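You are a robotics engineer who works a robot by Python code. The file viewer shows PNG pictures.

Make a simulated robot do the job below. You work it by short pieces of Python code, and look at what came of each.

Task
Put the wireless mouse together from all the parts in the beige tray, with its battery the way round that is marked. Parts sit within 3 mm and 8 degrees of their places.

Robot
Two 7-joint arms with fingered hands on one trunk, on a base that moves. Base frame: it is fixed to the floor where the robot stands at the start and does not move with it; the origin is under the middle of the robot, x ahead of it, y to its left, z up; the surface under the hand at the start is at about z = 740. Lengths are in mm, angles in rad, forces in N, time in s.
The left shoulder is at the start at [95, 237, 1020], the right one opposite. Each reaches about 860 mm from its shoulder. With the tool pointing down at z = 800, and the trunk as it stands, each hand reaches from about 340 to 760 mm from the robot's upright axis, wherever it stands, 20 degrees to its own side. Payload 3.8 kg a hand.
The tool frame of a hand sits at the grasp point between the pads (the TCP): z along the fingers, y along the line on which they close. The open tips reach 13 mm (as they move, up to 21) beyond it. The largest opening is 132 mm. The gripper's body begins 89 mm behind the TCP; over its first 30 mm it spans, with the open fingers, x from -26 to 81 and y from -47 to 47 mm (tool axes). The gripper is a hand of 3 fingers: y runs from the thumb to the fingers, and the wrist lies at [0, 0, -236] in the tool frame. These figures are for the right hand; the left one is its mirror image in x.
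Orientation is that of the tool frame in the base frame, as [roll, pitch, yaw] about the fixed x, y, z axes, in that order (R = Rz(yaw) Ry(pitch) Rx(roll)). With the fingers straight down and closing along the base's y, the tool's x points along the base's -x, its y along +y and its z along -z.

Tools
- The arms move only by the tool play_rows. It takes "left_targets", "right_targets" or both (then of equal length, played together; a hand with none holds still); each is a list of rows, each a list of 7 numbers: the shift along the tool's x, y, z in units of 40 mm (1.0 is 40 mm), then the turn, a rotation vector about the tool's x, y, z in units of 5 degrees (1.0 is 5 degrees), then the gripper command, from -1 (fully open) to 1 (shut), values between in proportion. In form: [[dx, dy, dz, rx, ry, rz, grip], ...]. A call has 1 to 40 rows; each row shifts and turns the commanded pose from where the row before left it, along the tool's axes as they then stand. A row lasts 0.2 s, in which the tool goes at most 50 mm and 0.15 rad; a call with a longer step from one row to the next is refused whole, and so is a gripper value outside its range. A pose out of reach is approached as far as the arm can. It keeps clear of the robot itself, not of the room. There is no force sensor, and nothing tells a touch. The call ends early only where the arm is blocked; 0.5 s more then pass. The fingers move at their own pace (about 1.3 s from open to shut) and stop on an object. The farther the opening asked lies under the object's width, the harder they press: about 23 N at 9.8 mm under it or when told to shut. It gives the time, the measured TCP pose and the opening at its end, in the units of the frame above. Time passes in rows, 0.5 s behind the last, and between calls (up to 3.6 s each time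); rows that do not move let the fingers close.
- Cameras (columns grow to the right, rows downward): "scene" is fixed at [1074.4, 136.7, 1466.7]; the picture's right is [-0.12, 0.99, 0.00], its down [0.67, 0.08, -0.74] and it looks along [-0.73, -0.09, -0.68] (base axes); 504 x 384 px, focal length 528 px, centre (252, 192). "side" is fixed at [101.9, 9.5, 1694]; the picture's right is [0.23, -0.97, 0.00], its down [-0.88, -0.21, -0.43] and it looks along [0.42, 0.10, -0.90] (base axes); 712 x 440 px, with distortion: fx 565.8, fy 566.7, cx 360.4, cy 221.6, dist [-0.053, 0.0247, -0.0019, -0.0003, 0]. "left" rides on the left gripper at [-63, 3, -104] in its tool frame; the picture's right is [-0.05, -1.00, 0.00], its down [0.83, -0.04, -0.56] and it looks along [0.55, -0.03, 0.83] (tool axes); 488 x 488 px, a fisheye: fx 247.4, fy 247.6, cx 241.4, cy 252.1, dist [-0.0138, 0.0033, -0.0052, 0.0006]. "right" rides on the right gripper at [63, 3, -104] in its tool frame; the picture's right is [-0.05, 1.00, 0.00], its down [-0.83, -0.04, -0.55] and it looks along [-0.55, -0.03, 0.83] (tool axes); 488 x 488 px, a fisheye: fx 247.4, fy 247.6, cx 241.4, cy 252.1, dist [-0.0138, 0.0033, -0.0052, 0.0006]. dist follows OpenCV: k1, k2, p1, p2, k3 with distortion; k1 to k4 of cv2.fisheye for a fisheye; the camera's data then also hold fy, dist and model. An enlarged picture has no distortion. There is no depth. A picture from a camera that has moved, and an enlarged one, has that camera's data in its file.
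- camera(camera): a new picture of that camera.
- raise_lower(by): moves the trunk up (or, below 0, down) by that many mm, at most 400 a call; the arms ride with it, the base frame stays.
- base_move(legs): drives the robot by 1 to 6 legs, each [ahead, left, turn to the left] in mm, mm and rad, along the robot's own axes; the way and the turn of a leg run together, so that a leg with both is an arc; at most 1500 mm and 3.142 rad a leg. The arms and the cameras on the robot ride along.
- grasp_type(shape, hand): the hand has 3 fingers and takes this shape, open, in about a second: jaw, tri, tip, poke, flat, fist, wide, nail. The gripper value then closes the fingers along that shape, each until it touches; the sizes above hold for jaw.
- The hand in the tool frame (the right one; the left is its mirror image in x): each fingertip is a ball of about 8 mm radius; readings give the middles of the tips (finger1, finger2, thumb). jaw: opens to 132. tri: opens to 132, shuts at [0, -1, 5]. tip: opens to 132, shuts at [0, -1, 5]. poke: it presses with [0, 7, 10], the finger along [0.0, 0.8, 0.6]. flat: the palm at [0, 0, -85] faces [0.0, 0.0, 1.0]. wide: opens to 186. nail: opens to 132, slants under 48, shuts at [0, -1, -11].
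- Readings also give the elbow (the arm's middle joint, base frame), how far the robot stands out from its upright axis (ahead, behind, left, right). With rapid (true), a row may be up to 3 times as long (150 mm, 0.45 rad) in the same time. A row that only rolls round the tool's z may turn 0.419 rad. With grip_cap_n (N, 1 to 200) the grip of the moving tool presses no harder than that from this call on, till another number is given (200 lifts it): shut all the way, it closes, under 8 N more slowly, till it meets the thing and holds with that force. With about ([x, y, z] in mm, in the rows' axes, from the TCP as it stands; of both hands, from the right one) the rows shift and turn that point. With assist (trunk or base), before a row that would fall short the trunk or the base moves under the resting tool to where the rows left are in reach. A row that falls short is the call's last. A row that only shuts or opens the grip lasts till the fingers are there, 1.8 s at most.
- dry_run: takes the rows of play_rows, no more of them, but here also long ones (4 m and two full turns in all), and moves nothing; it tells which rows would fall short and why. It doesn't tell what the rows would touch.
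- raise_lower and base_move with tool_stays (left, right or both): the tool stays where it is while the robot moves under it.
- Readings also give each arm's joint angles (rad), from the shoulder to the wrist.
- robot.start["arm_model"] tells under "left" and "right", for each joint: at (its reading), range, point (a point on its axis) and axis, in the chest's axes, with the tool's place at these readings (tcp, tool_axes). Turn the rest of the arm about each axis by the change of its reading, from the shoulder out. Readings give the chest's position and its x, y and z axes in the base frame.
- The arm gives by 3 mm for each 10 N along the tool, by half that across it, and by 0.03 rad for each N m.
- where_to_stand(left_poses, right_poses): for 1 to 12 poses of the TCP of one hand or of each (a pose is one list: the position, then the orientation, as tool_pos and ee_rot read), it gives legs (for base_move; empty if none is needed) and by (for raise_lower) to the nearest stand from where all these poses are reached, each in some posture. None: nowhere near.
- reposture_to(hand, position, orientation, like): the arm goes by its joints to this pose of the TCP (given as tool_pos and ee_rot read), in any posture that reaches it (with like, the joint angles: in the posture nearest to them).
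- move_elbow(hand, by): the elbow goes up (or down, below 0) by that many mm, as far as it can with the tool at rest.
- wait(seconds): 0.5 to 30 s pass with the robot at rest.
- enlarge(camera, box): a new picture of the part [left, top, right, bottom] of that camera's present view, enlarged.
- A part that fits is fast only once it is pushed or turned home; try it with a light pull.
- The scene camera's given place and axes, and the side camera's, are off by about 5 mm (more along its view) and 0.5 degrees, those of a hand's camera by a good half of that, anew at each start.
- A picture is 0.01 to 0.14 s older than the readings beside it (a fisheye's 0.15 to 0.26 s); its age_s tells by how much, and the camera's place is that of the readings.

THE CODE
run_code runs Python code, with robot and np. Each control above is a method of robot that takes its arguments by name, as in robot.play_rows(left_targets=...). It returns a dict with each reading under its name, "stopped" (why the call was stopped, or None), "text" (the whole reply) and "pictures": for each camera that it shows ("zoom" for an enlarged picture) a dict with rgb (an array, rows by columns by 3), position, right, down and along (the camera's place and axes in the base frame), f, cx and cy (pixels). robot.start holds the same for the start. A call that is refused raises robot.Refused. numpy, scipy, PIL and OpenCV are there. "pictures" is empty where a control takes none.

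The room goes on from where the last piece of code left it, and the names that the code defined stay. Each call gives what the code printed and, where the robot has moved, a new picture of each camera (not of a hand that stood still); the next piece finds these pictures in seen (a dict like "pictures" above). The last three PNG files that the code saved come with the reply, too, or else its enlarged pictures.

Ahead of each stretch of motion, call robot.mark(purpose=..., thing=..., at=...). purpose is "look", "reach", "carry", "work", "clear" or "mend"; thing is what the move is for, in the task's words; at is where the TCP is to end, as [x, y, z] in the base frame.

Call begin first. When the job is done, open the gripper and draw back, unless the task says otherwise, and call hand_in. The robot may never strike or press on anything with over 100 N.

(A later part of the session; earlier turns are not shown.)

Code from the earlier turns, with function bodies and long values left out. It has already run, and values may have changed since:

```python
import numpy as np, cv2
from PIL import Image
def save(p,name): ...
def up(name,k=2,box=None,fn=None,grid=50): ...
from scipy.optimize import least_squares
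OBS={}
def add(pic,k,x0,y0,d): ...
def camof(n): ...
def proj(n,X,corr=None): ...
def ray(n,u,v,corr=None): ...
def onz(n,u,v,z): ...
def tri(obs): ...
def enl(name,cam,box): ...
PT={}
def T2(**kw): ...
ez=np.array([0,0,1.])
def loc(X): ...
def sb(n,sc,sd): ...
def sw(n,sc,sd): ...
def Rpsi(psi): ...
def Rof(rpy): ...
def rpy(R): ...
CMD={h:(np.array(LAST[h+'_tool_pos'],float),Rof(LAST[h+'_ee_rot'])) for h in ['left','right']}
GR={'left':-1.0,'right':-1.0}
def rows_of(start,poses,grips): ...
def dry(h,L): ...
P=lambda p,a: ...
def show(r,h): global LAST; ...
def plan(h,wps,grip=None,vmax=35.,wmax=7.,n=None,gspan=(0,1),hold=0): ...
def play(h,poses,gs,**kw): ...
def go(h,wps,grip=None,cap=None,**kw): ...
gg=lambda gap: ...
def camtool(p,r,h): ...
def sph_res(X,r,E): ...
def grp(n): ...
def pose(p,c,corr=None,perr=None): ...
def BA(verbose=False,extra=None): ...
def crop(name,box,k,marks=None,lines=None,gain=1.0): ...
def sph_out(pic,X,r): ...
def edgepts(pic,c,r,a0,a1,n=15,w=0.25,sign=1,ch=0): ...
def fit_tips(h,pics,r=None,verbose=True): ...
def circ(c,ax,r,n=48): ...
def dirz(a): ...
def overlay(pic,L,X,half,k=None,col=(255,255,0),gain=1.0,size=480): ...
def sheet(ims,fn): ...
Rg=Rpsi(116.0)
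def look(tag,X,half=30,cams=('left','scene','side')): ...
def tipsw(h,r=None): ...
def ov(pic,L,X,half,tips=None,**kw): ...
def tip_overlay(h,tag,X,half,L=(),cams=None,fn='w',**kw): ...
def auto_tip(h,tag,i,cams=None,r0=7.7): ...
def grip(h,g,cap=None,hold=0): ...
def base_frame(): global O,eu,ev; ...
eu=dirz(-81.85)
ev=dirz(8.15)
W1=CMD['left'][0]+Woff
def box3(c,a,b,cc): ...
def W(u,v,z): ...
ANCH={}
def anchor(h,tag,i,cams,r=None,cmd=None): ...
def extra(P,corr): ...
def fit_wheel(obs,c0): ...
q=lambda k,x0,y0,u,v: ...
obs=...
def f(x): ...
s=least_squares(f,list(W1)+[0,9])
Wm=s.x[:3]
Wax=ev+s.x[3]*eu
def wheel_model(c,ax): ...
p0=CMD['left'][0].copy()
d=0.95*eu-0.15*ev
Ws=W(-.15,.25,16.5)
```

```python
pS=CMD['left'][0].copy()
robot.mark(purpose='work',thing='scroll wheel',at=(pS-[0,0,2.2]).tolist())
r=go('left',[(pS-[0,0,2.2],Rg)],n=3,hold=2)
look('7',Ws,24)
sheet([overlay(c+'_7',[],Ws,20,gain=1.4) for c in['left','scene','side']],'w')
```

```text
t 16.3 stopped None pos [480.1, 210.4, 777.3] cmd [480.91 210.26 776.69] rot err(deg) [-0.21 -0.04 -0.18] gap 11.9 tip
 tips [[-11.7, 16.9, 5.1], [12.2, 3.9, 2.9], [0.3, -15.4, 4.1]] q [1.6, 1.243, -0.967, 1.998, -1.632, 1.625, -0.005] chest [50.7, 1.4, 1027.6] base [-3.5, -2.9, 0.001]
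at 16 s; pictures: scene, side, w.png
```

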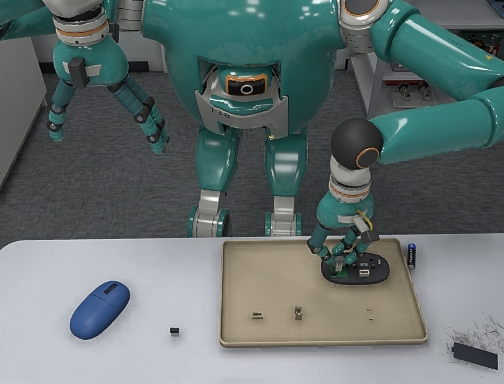

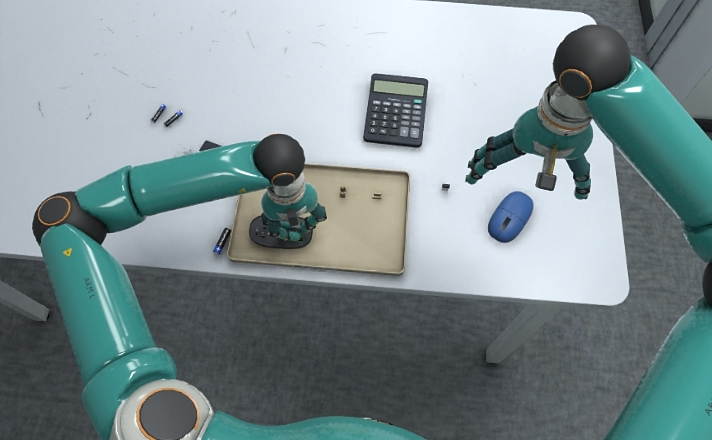

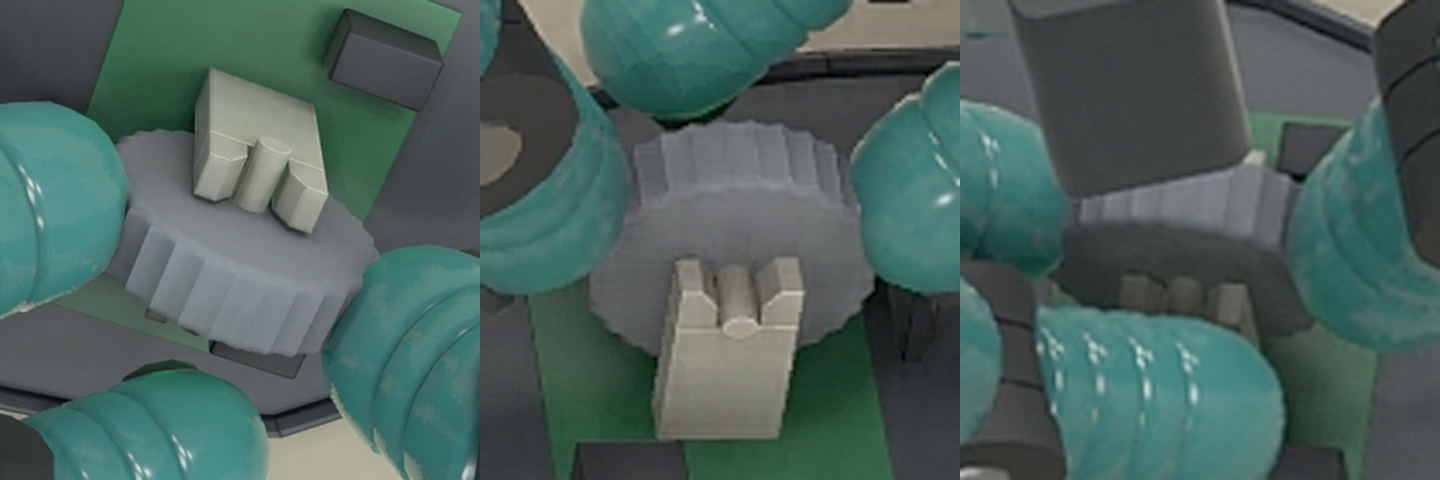

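```python
r=go('left',[(pS+[0,0,1.5],Rg)],n=3,hold=2)
look('8',Ws,24)
sheet([overlay(c+'_8',[],Ws,20,gain=1.4) for c in['left','scene','side']],'w')
```

```text
t 17.6 stopped None pos [481.0, 211.0, 780.2] cmd [480.91 210.26 780.39] rot err(deg) [-0.21 -0.04 -0.18] gap 10.3 tip
 tips [[-11.7, 16.9, 5.1], [11.7, 5.6, 3.8], [-0.5, -16.4, 4.3]] q [1.604, 1.244, -0.963, 2.0, -1.628, 1.63, -0.003] chest [50.9, 1.5, 1027.6] base [-3.5, -2.9, 0.001]
at 18 s; pictures: scene, side, w.png
```

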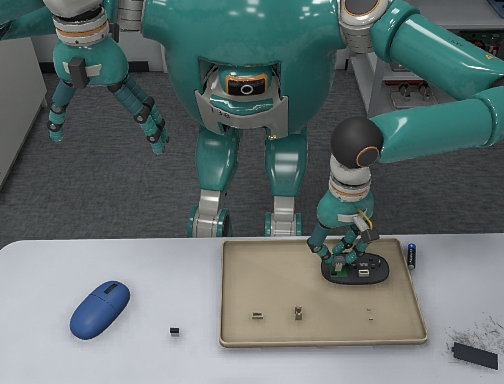

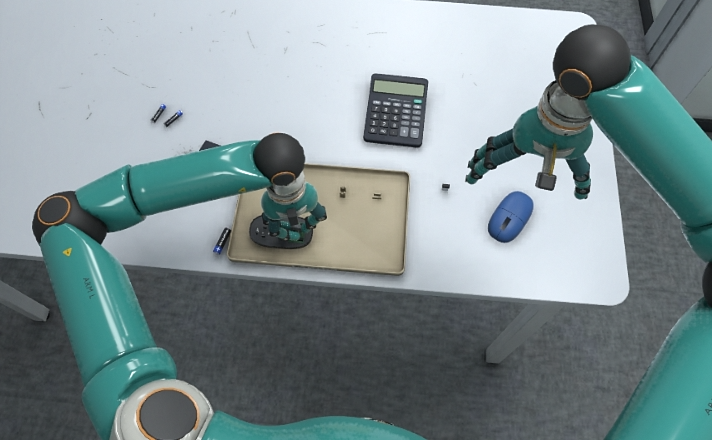

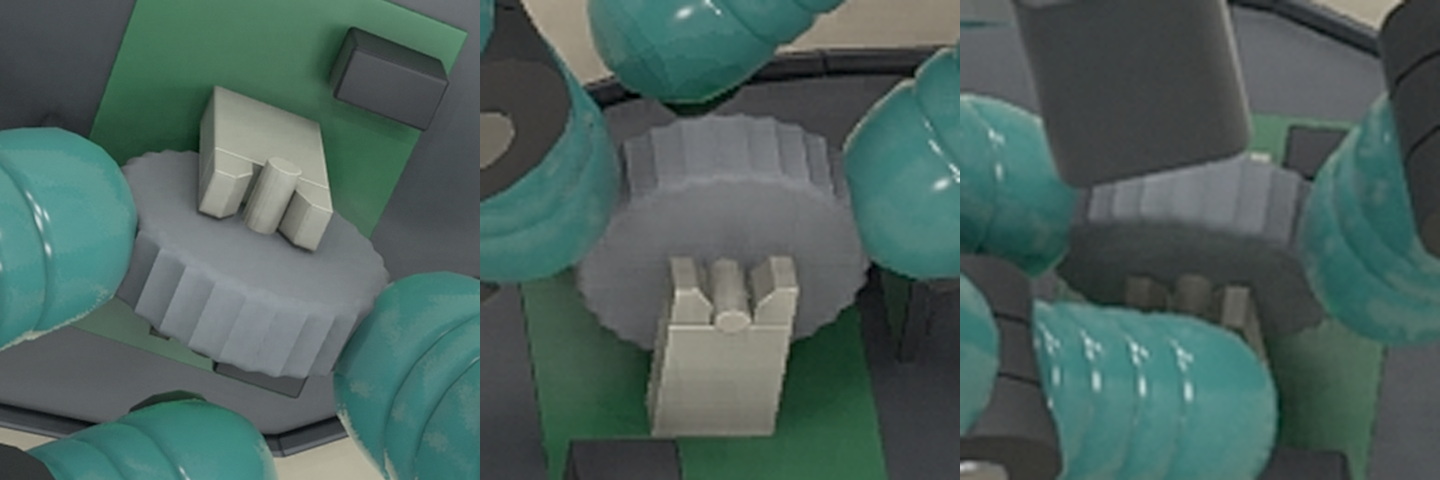

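```python
r=go('left',[(pS-[0,0,4.5],Rg)],n=4,hold=2,cap=11)
look('9',Ws,24)
sheet([overlay(c+'_9',[],Ws,20,gain=1.4) for c in['left','scene','side']],'w')
r=go('left',[(pS+[0,0,2.0],Rg)],n=4,hold=2)
look('10',Ws,24)
sheet([overlay(c+'_10',[],Ws,20,gain=1.4) for c in['left','scene','side']],'w2')
```

```text
t 18.9 stopped None pos [481.1, 209.9, 776.8] cmd [480.91 210.26 774.39] rot err(deg) [-0.16 -0.27 -0.24] gap 10.5 tip
 tips [[-11.7, 16.9, 5.1], [11.2, -0.7, 2.6], [-0.1, -14.4, 3.2]] q [1.599, 1.241, -0.967, 1.998, -1.637, 1.623, -0.003] chest [50.5, 1.3, 1027.6] base [-3.5, -2.9, 0.001]
t 20.2 stopped None pos [481.2, 210.1, 781.3] cmd [480.91 210.26 780.89] rot err(deg) [-0.19 -0.09 -0.18] gap 10.6 tip
 tips [[-11.7, 16.9, 5.1], [11.3, 1.9, 4.4], [0.1, -14.1, 3.7]] q [1.604, 1.243, -0.962, 1.998, -1.627, 1.632, -0.005] chest [50.9, 1.5, 1027.6] base [-3.5, -2.9, 0.001]
at 20 s; pictures: scene, side, w.png, w2.png
```

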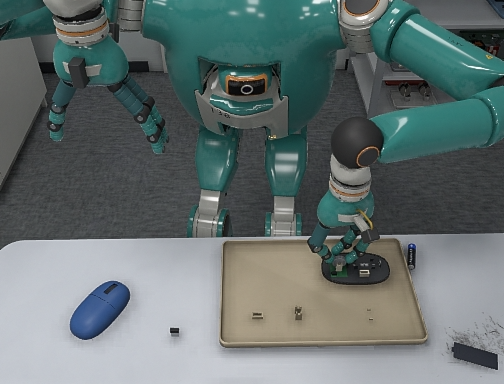

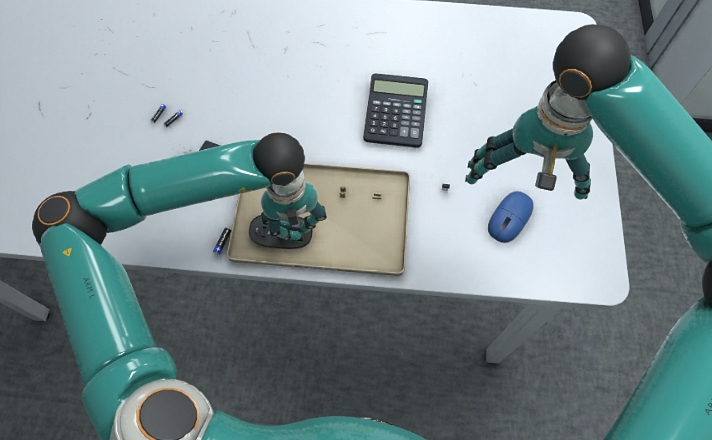

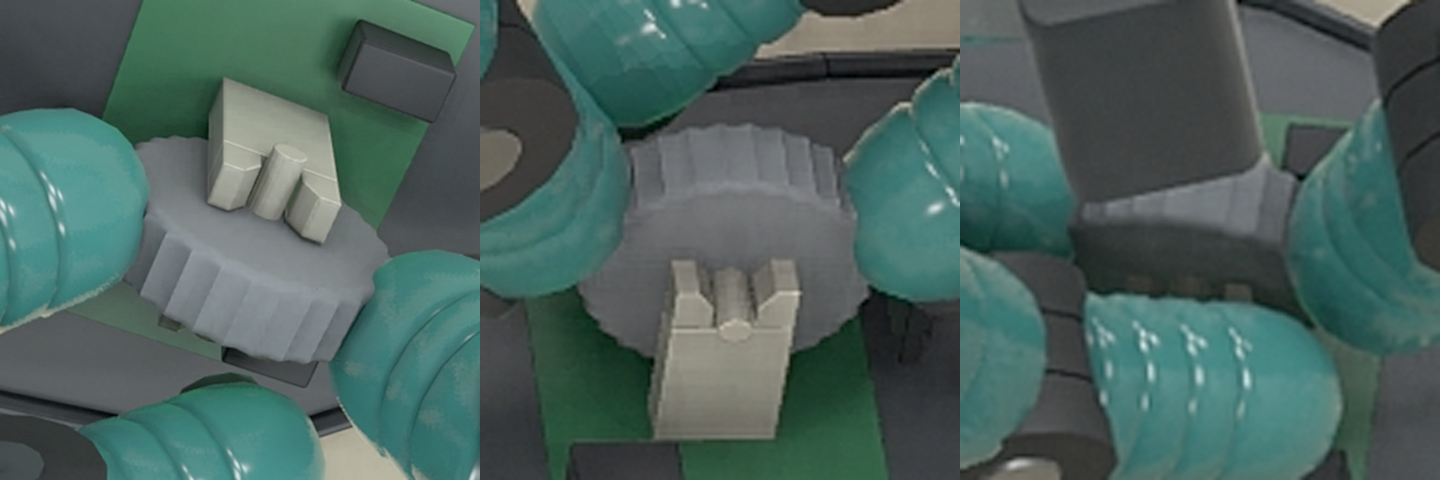

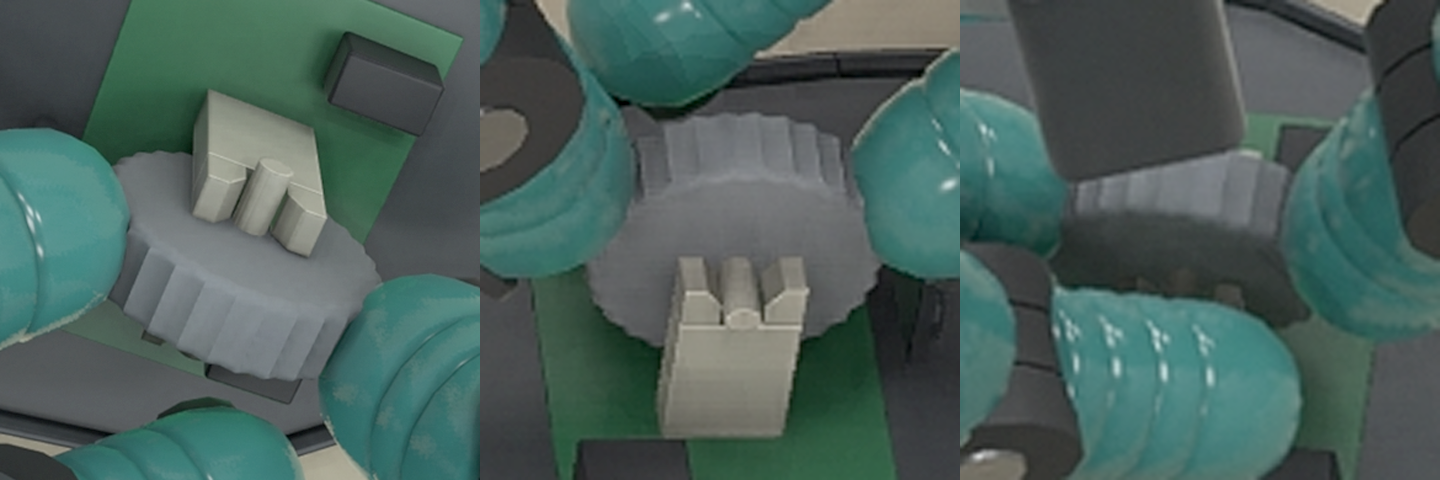

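```python
r=go('left',[(pS-[0,0,0.5],Rg)],n=2)
robot.mark(purpose='clear',thing='scroll wheel',at=(pS+[0,0,30]).tolist())
r=grip('left',gg(32))
X,e=T2(side_base=(4,20,170,192,680)) if False else (None,None)
print(PT['bm'],PT['bp'])
zb=PT['bm'][2]
pn=onz('side_base',192/4+20,680/4+170,zb); print('nub',pn,np.linalg.norm(pn-PT['bm']))
BA_=(pn-PT['bm']); BA_[2]=0; BA_/=np.linalg.norm(BA_); print(np.degrees(np.arctan2(BA_[1],BA_[0])))
def bat_model(m,a,L=49.2,R=7.1):
    s=np.cross(a,[0,0,1.]); s/=np.linalg.norm(s)
    return [circ(m,a,R),circ(m+a*L,a,R),circ(m+a*(L+1.2),a,2.2)]
sheet([overlay(p,bat_model(PT['bm'],BA_),PT['bm']+25*BA_,36) for p in['left_bat','scene_bat','side_base']],'w')
```

```text
t 20.9 stopped None pos [480.4, 211.0, 780.4] cmd [480.91 210.26 778.39] rot err(deg) [-0.19 -0.09 -0.18] gap 9.7 tip
 tips [[-11.7, 16.9, 5.1], [11.3, 1.9, 4.4], [0.1, -14.1, 3.7]] q [1.6, 1.243, -0.963, 1.997, -1.63, 1.628, -0.005] chest [50.8, 1.5, 1027.6] base [-3.5, -2.9, 0.001]
t 22.1 stopped None pos [480.4, 211.0, 780.2] cmd [480.91 210.26 778.39] rot err(deg) [-0.19 -0.09 -0.18] gap 32.3 tip
 tips [[-11.6, 24.8, 4.5], [12.3, 22.9, 5.1], [-0.1, -24.8, 3.9]] q [1.6, 1.243, -0.963, 1.997, -1.63, 1.628, -0.005] chest [50.9, 1.5, 1027.6] base [-3.5, -2.9, 0.001]
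[464.93 341.29 747.01] [421.36 344.53 753.94]
nub [416.03 347.6  747.01] 49.29802364500927
172.63554837486308
at 22 s; pictures: scene, left, side, w.png
```

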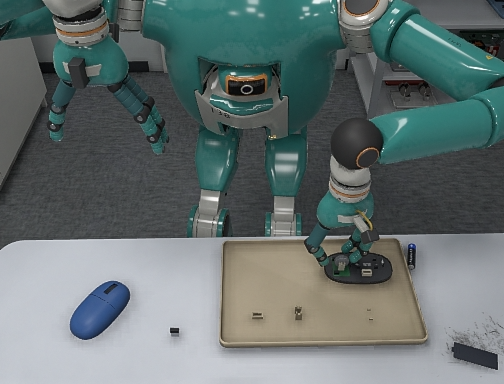

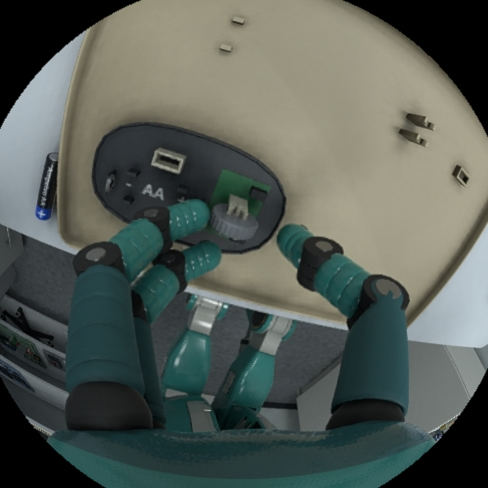

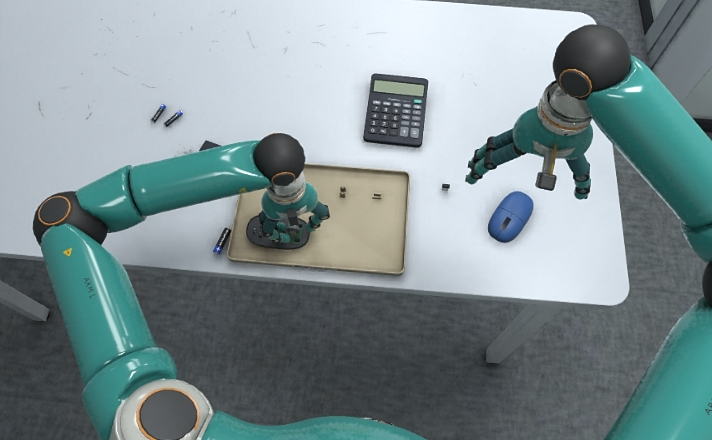

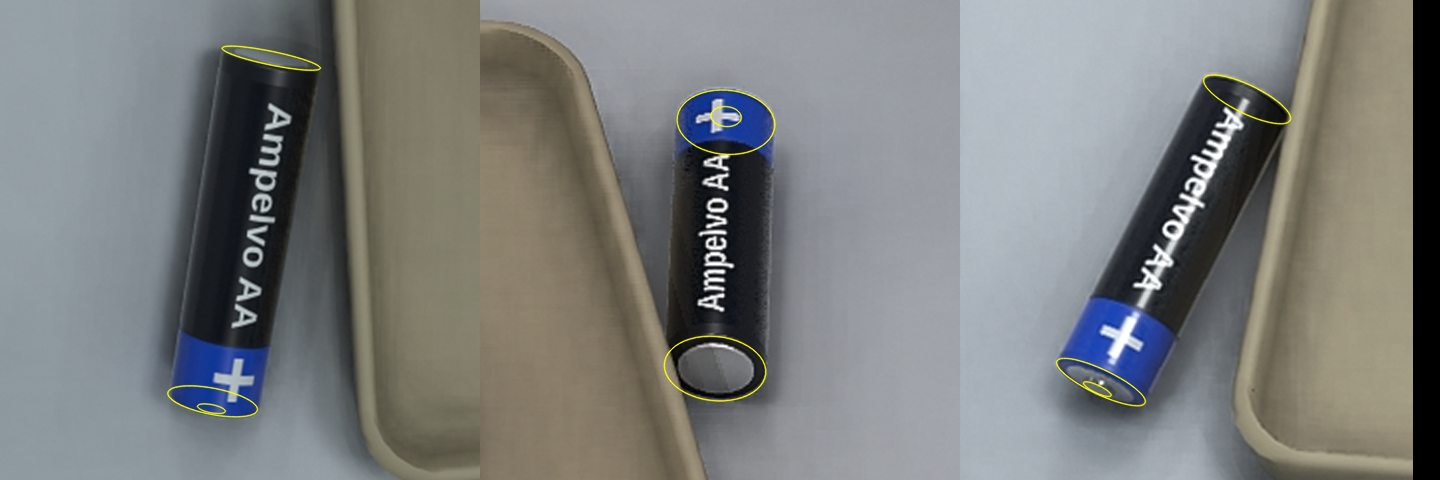

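```python
look('11',Ws+[0,4,0],30)
sheet([overlay(c+'_11',[],Ws+[0,4,0],28,gain=1.4) for c in['left','scene','side']],'w')
enl('left_11b','left',[30,140,100,260]); up('left_11b',2)
up('side_base',3,[40,20,260,420],fn='sb',grid=20)
```

```text
left_11b 2.65 times; (488, 488, 3)
at 22 s; pictures: w.png, left_11b_up.png, sb.png
```

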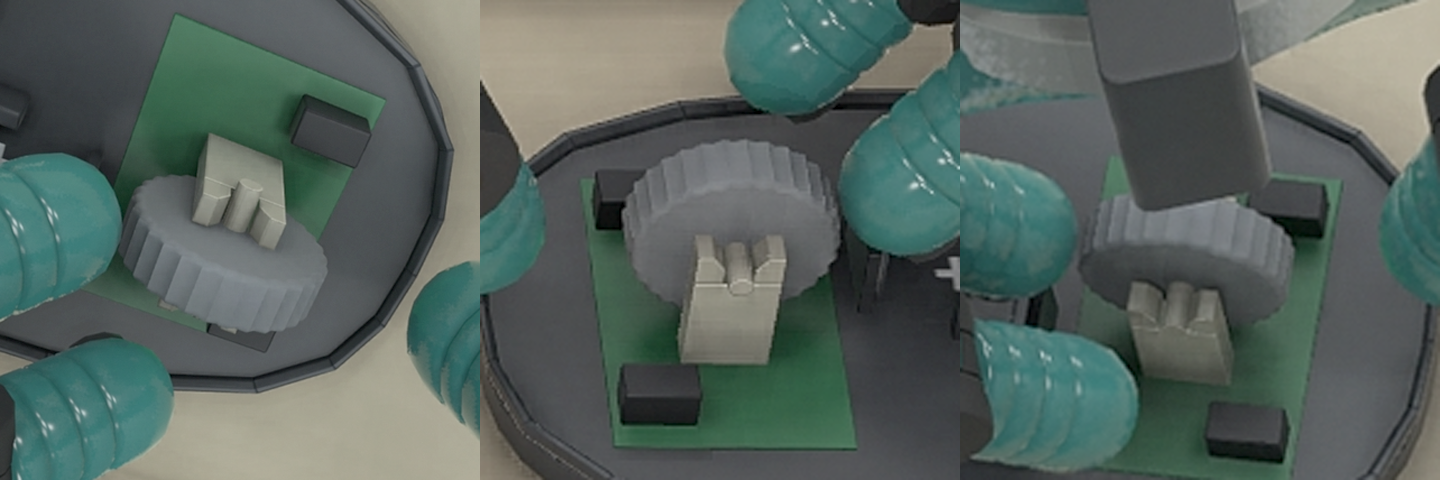

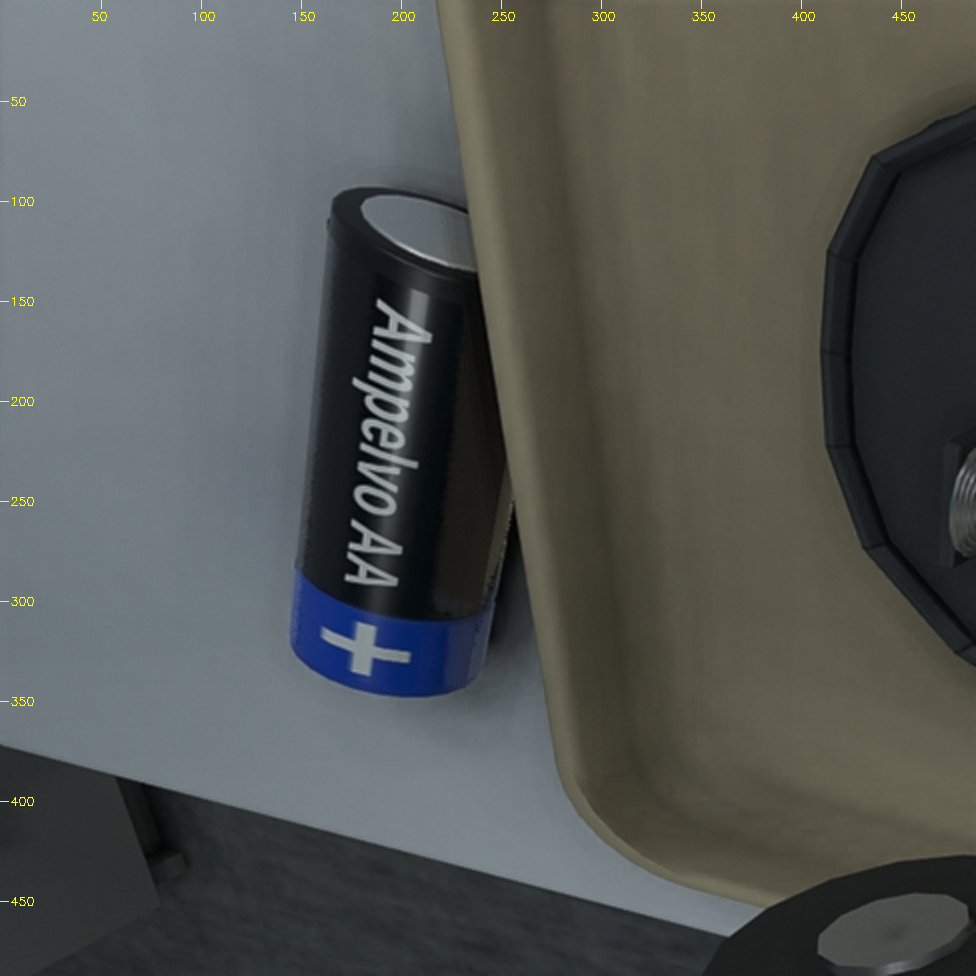

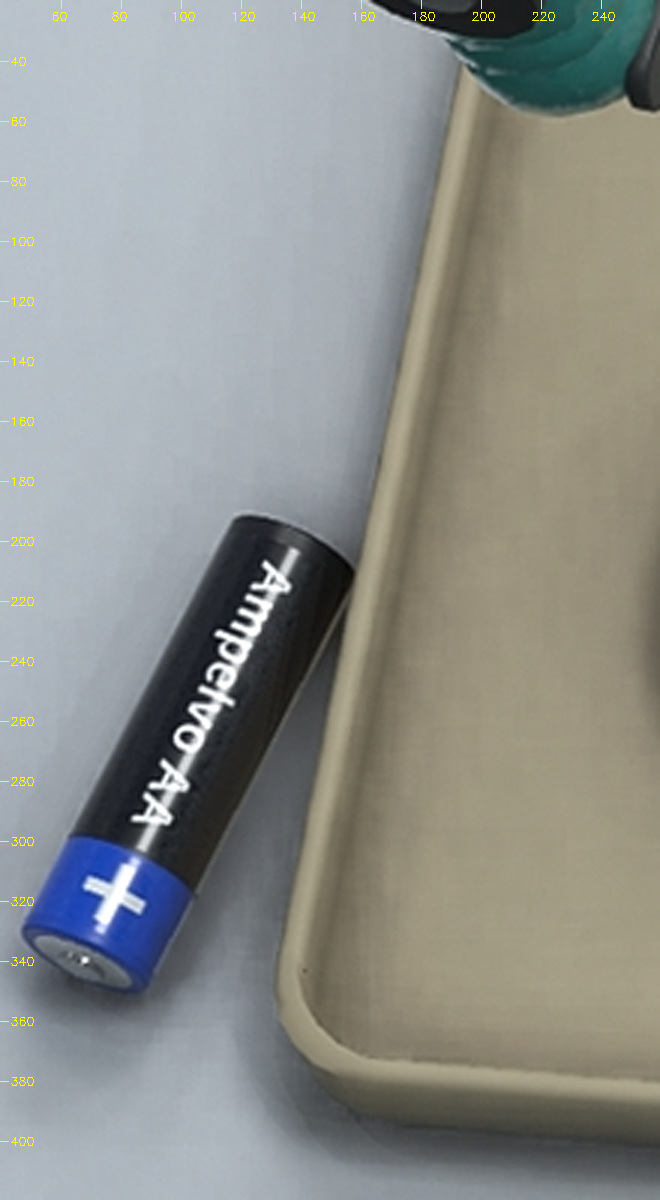

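```python
def plane(pic,a,b):
    o,d1=ray(pic,*a); _,d2=ray(pic,*b); n=np.cross(d1,d2); n/=np.linalg.norm(n)
    if n[1]<0: n=-n
    return n,n@o
pl=[plane('left_bat',(574/2,0),(627/2,850/2)),plane('left_11b',(438/2,0),(559/2,770/2)),plane('side_base',(458/3+40,70/3+20),(279/3+40,950/3+20)),plane('scene_bat',(110/3+150,170/3+60),(300/3+150,808/3+60))]
for x in [415,440,465]:
    A=np.array([[n[1],n[2]] for n,c in pl]); b=np.array([c-n[0]*x-2.0 for n,c in pl]); s=np.linalg.lstsq(A,b,rcond=None)[0]; print(x,'bead centre (r=2) y,z',s,A@s-b)
BC=PT['bm']+24.6*BA_; print('battery centre',BC, 'minus',PT['bm'])
```

```text
415 bead centre (r=2) y,z [323.14 754.07] [ 0.4   0.44 -0.32 -0.47]
440 bead centre (r=2) y,z [326.73 754.05] [ 0.31  0.34 -0.22 -0.4 ]
465 bead centre (r=2) y,z [330.31 754.02] [ 0.22  0.25 -0.13 -0.32]
battery centre [440.53 344.44 747.01] minus [464.93 341.29 747.01]
at 22 s; pictures: none, as the robot has not moved
```

```python
p1=np.array([586.4,150.7,812]); R1=Rpsi(98.1)
for n in['pin1','pin2']: print(n,R1.T@(PT[n]-p1))
Image.fromarray(np.concatenate([crop('scene_1w',[60,130,230,250],4),crop('scene_1w',[320,150,490,270],4)],1)).save('n.png')
Image.fromarray(np.concatenate([crop('side_1w',[130,180,300,300],4),crop('side_1w',[350,160,520,280],4)],1)).save('n2.png')
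enl('side_rh','side',[455,135,574,208]); up('side_rh',2)
```

```text
pin1 [ -8.24 -35.02 -12.15]
pin2 [-20.11  40.78  -8.88]
side_rh 5.90 times; (443, 712, 3)
at 22 s; pictures: n.png, n2.png, side_rh_up.png
```

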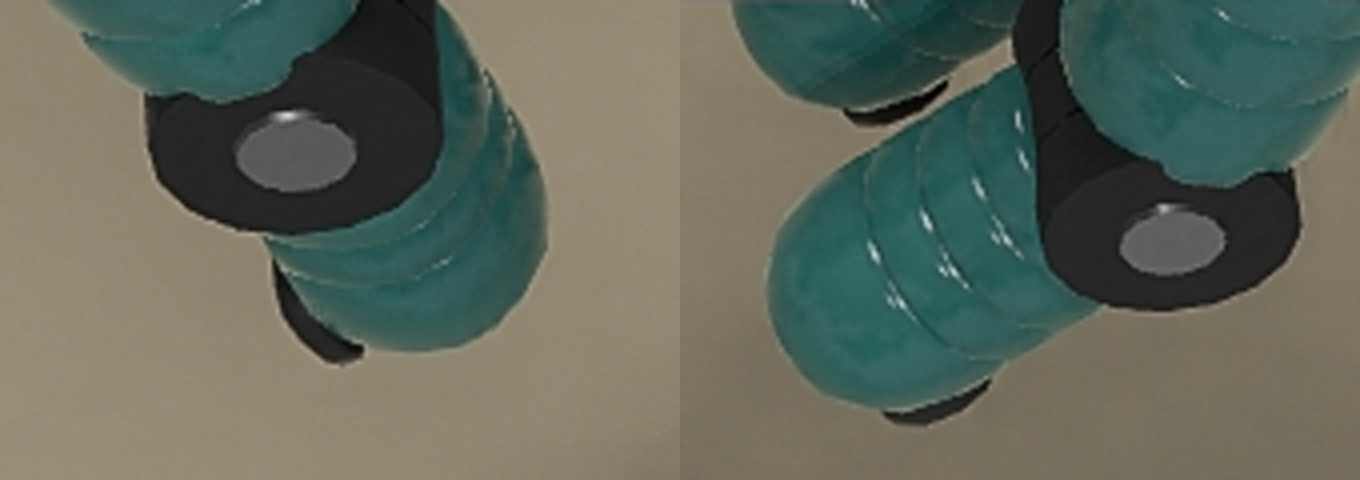

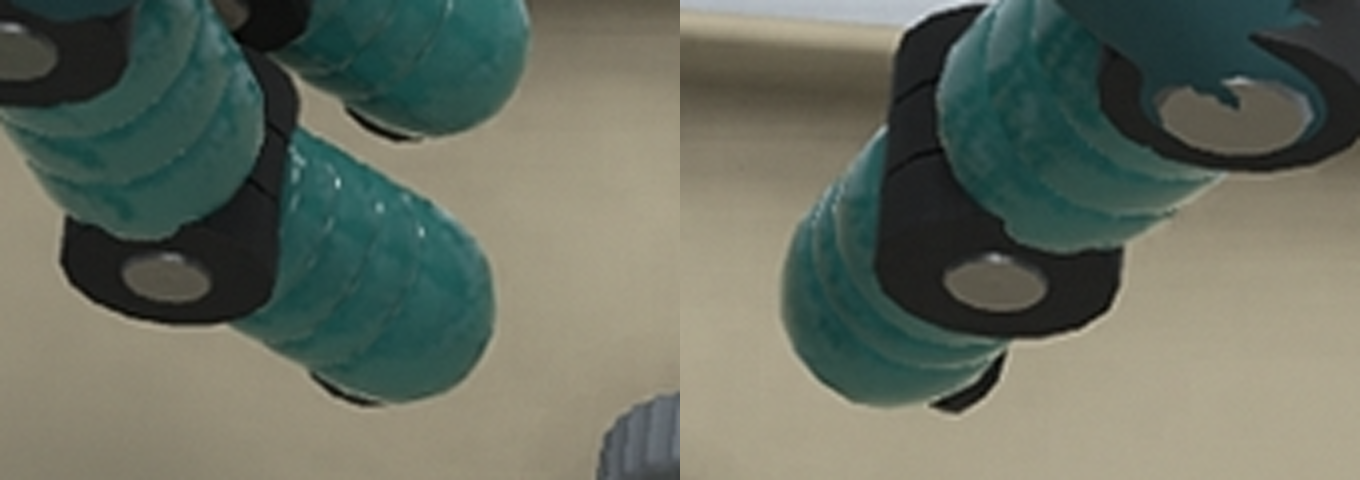

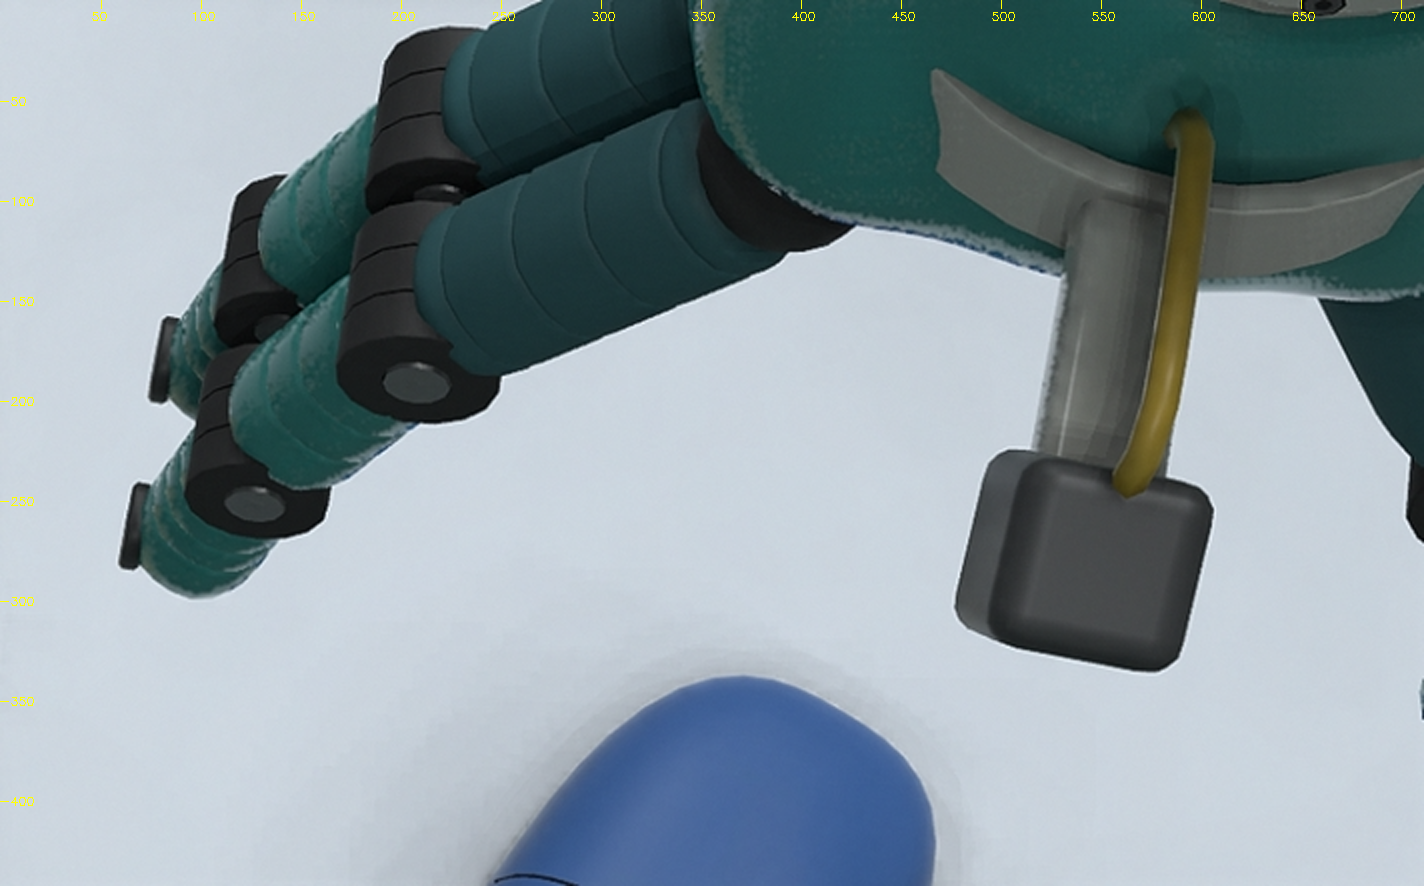

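```python
Rb=Rpsi(82.6); nb=dirz(82.6); B30=PT['bm']+30*BA_; B30[2]=747.1
TH=np.array([0,-24.6,4.2])
def tcp_thumb(off,hgt): return B30+off*nb+[0,0,hgt]-Rb@TH
pre=tcp_thumb(-5.2,18.5); print(pre)
p0=CMD['left'][0].copy()
robot.mark(purpose='reach',thing='battery',at=pre.tolist())
r=go('left',[(p0+[0,0,22],Rg),(p0+[-4,14,32],Rpsi(113)),(pre+[3,-14,28],Rpsi(86)),(pre,Rb)],vmax=22,wmax=6,hold=3)
look('12',B30+[0,8,4],40)
tip_overlay('left','12',B30+[0,8,4],40,L=bat_model(PT['bm'],BA_,48.6,7.0))
X,e=auto_tip('left','12',2,r0=8); print(X,e,X-tipsw('left')[2],'off',(X-B30)@nb,'s',(X-B30)@BA_+30,'h',X[2]-747.1)
```

```text
[437.67 364.37 769.8 ]
t 25.4 stopped None pos [437.2, 363.3, 770.2] cmd [437.67 364.37 769.8 ] rot err(deg) [-0.   -0.29  0.15] gap 31.1 tip
 tips [[-13.0, 23.9, 4.1], [12.3, 23.9, 6.3], [-0.1, -24.8, 3.9]] q [1.333, 1.737, -0.902, 2.075, -1.501, 1.36, -0.958] chest [51.5, 1.2, 1026.3] base [-3.5, -2.9, 0.001]
[435.89 340.78 767.07] 0.44528007578720796 [1.31 1.02 1.17] off -4.222080646862008 s 28.732026342645284 h 19.97049530726099
at 25 s; pictures: scene, left, side, w.png
```

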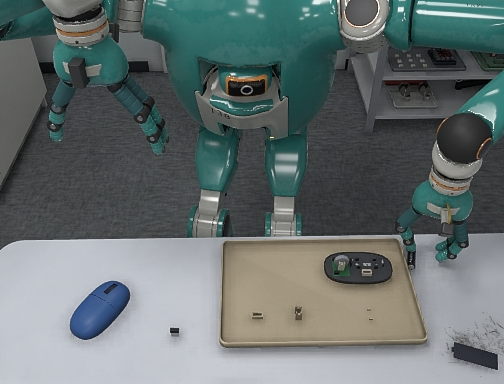

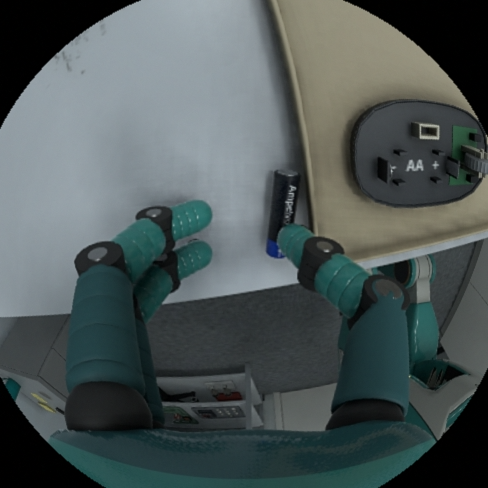

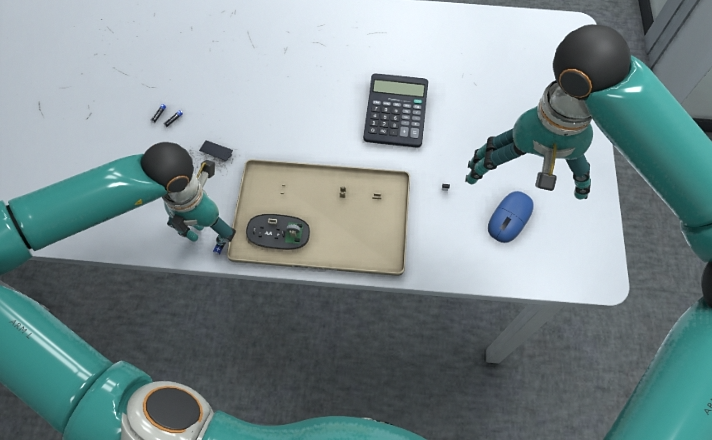

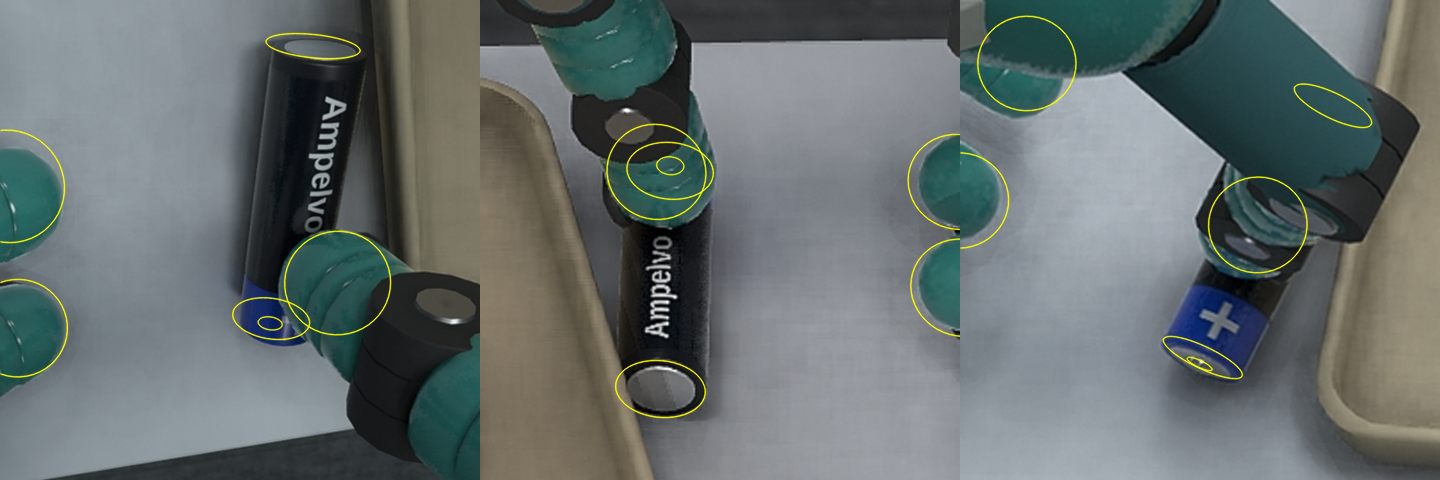

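```python
robot.mark(purpose='work',thing='battery',at=tcp_thumb(23,19).tolist())
path=[(-5.2,16),(-5.2,14.2),(-4.8,13.5),(-2.5,13.7),(0.5,13.9),(4,14.1),(8,14.1),(12,14.0),(16,13.7),(19.5,13.2),(22,12.8),(23,12.7),(23,12.7),(23,14),(23,16),(23,19),(23,19),(23,19)]
r=play('left',[(tcp_thumb(*p),Rb) for p in path],[GR['left']]*len(path))
look('13',B30+[0,18,4],42)
tip_overlay('left','13',B30+[0,18,4],42,L=bat_model(PT['bm']+14*nb,BA_,48.6,7.0))
```

```text
t 29.1 stopped None pos [442.3, 393.4, 770.9] cmd [441.3  392.33 770.3 ] rot err(deg) [-0.   -0.29  0.03] gap 32.4 tip
 tips [[-13.0, 23.9, 4.1], [12.3, 23.9, 6.3], [-0.1, -24.8, 3.9]] q [1.3, 1.78, -0.901, 2.014, -1.471, 1.332, -1.063] chest [51.5, 1.2, 1026.3] base [-3.5, -2.9, 0.001]
at 29 s; pictures: scene, left, side, w.png
```

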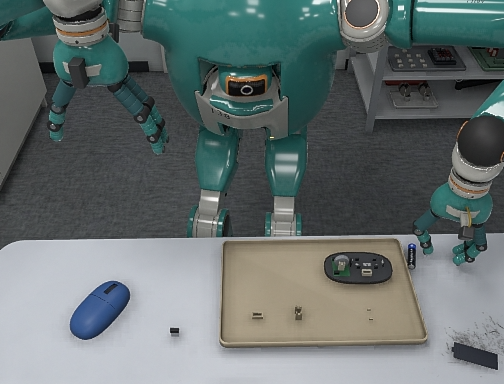

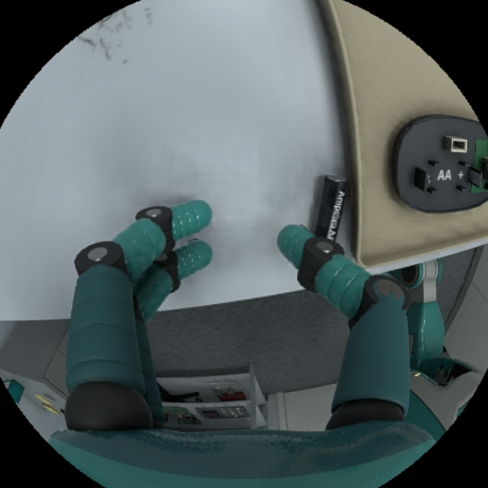

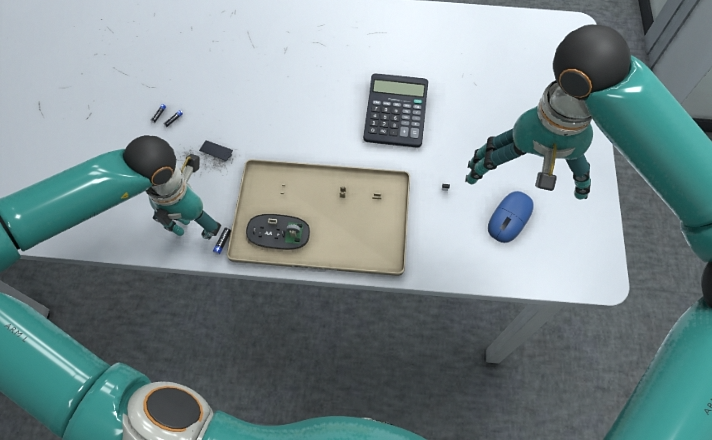

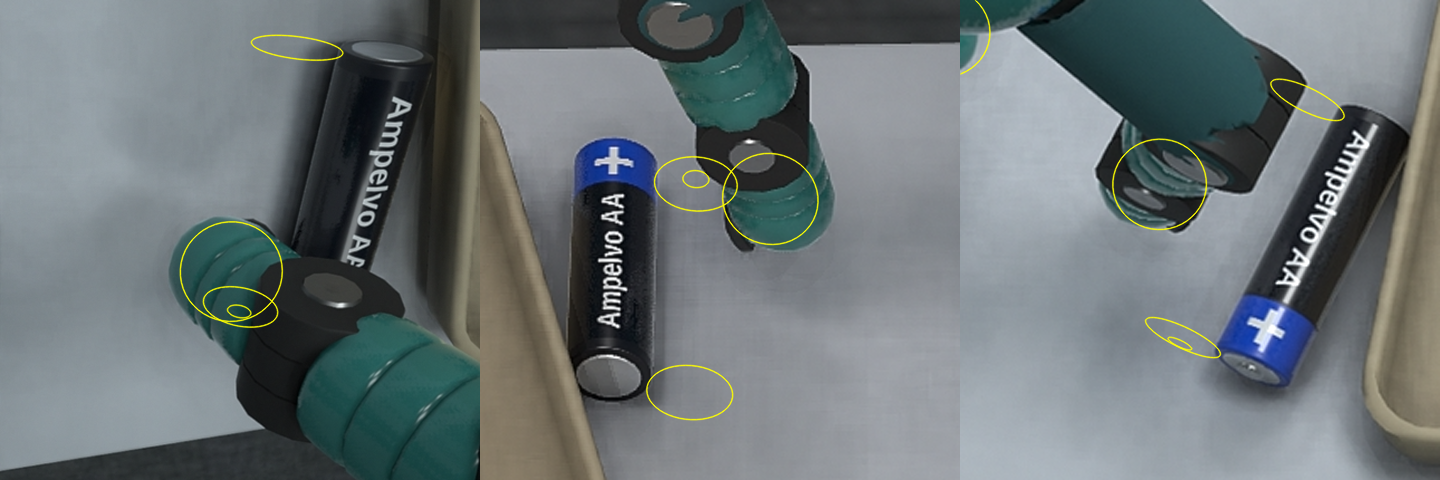

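```python
enl('scene_13b','scene',[370,225,454,289]); enl('side_13b','side',[205,200,325,265])
Image.fromarray(np.concatenate([crop('scene_bat',[190,90,310,290],4),crop('scene_13b',[190,90,310,290],4),crop('side_base',[30,170,180,370],4),crop('side_13b',[30,170,180,370],4)],1)).save('cmp.png')
for i in range(3):
    try:
        X,e=auto_tip('left','13',i,r0=8 if i==2 else 7.6); print(i,X,e,X-tipsw('left')[i],'off',(X-B30)@nb,'h',X[2]-747.1)
    except Exception as ex: print(ex)
enl('scene_13c','scene',[405,215,489,279]); up('scene_13c',2); enl('side_13c','side',[140,185,259,258]); up('side_13c',2)
```

```text
scene_13b 6.00 times; (384, 504, 3)
side_13b 5.90 times; (443, 712, 3)
0 [456.41 416.35 765.71] 0.0923127777351711 [-0.86  1.99 -0.49] off 73.36540917060864 h 18.613455866604454
1 [433.19 419.45 764.79] 0.06641481522385106 [1.01 1.83 0.79] off 73.44919108957205 h 17.686295301050563
2 [438.62 369.29 766.04] 0.21248731832197043 [ 0.41  1.56 -0.36] off 24.39915984204078 h 18.940800232939978
scene_13c 6.00 times; (384, 504, 3)
side_13c 5.90 times; (443, 712, 3)
at 29 s; pictures: scene_13c_up.png, side_13c_up.png
```

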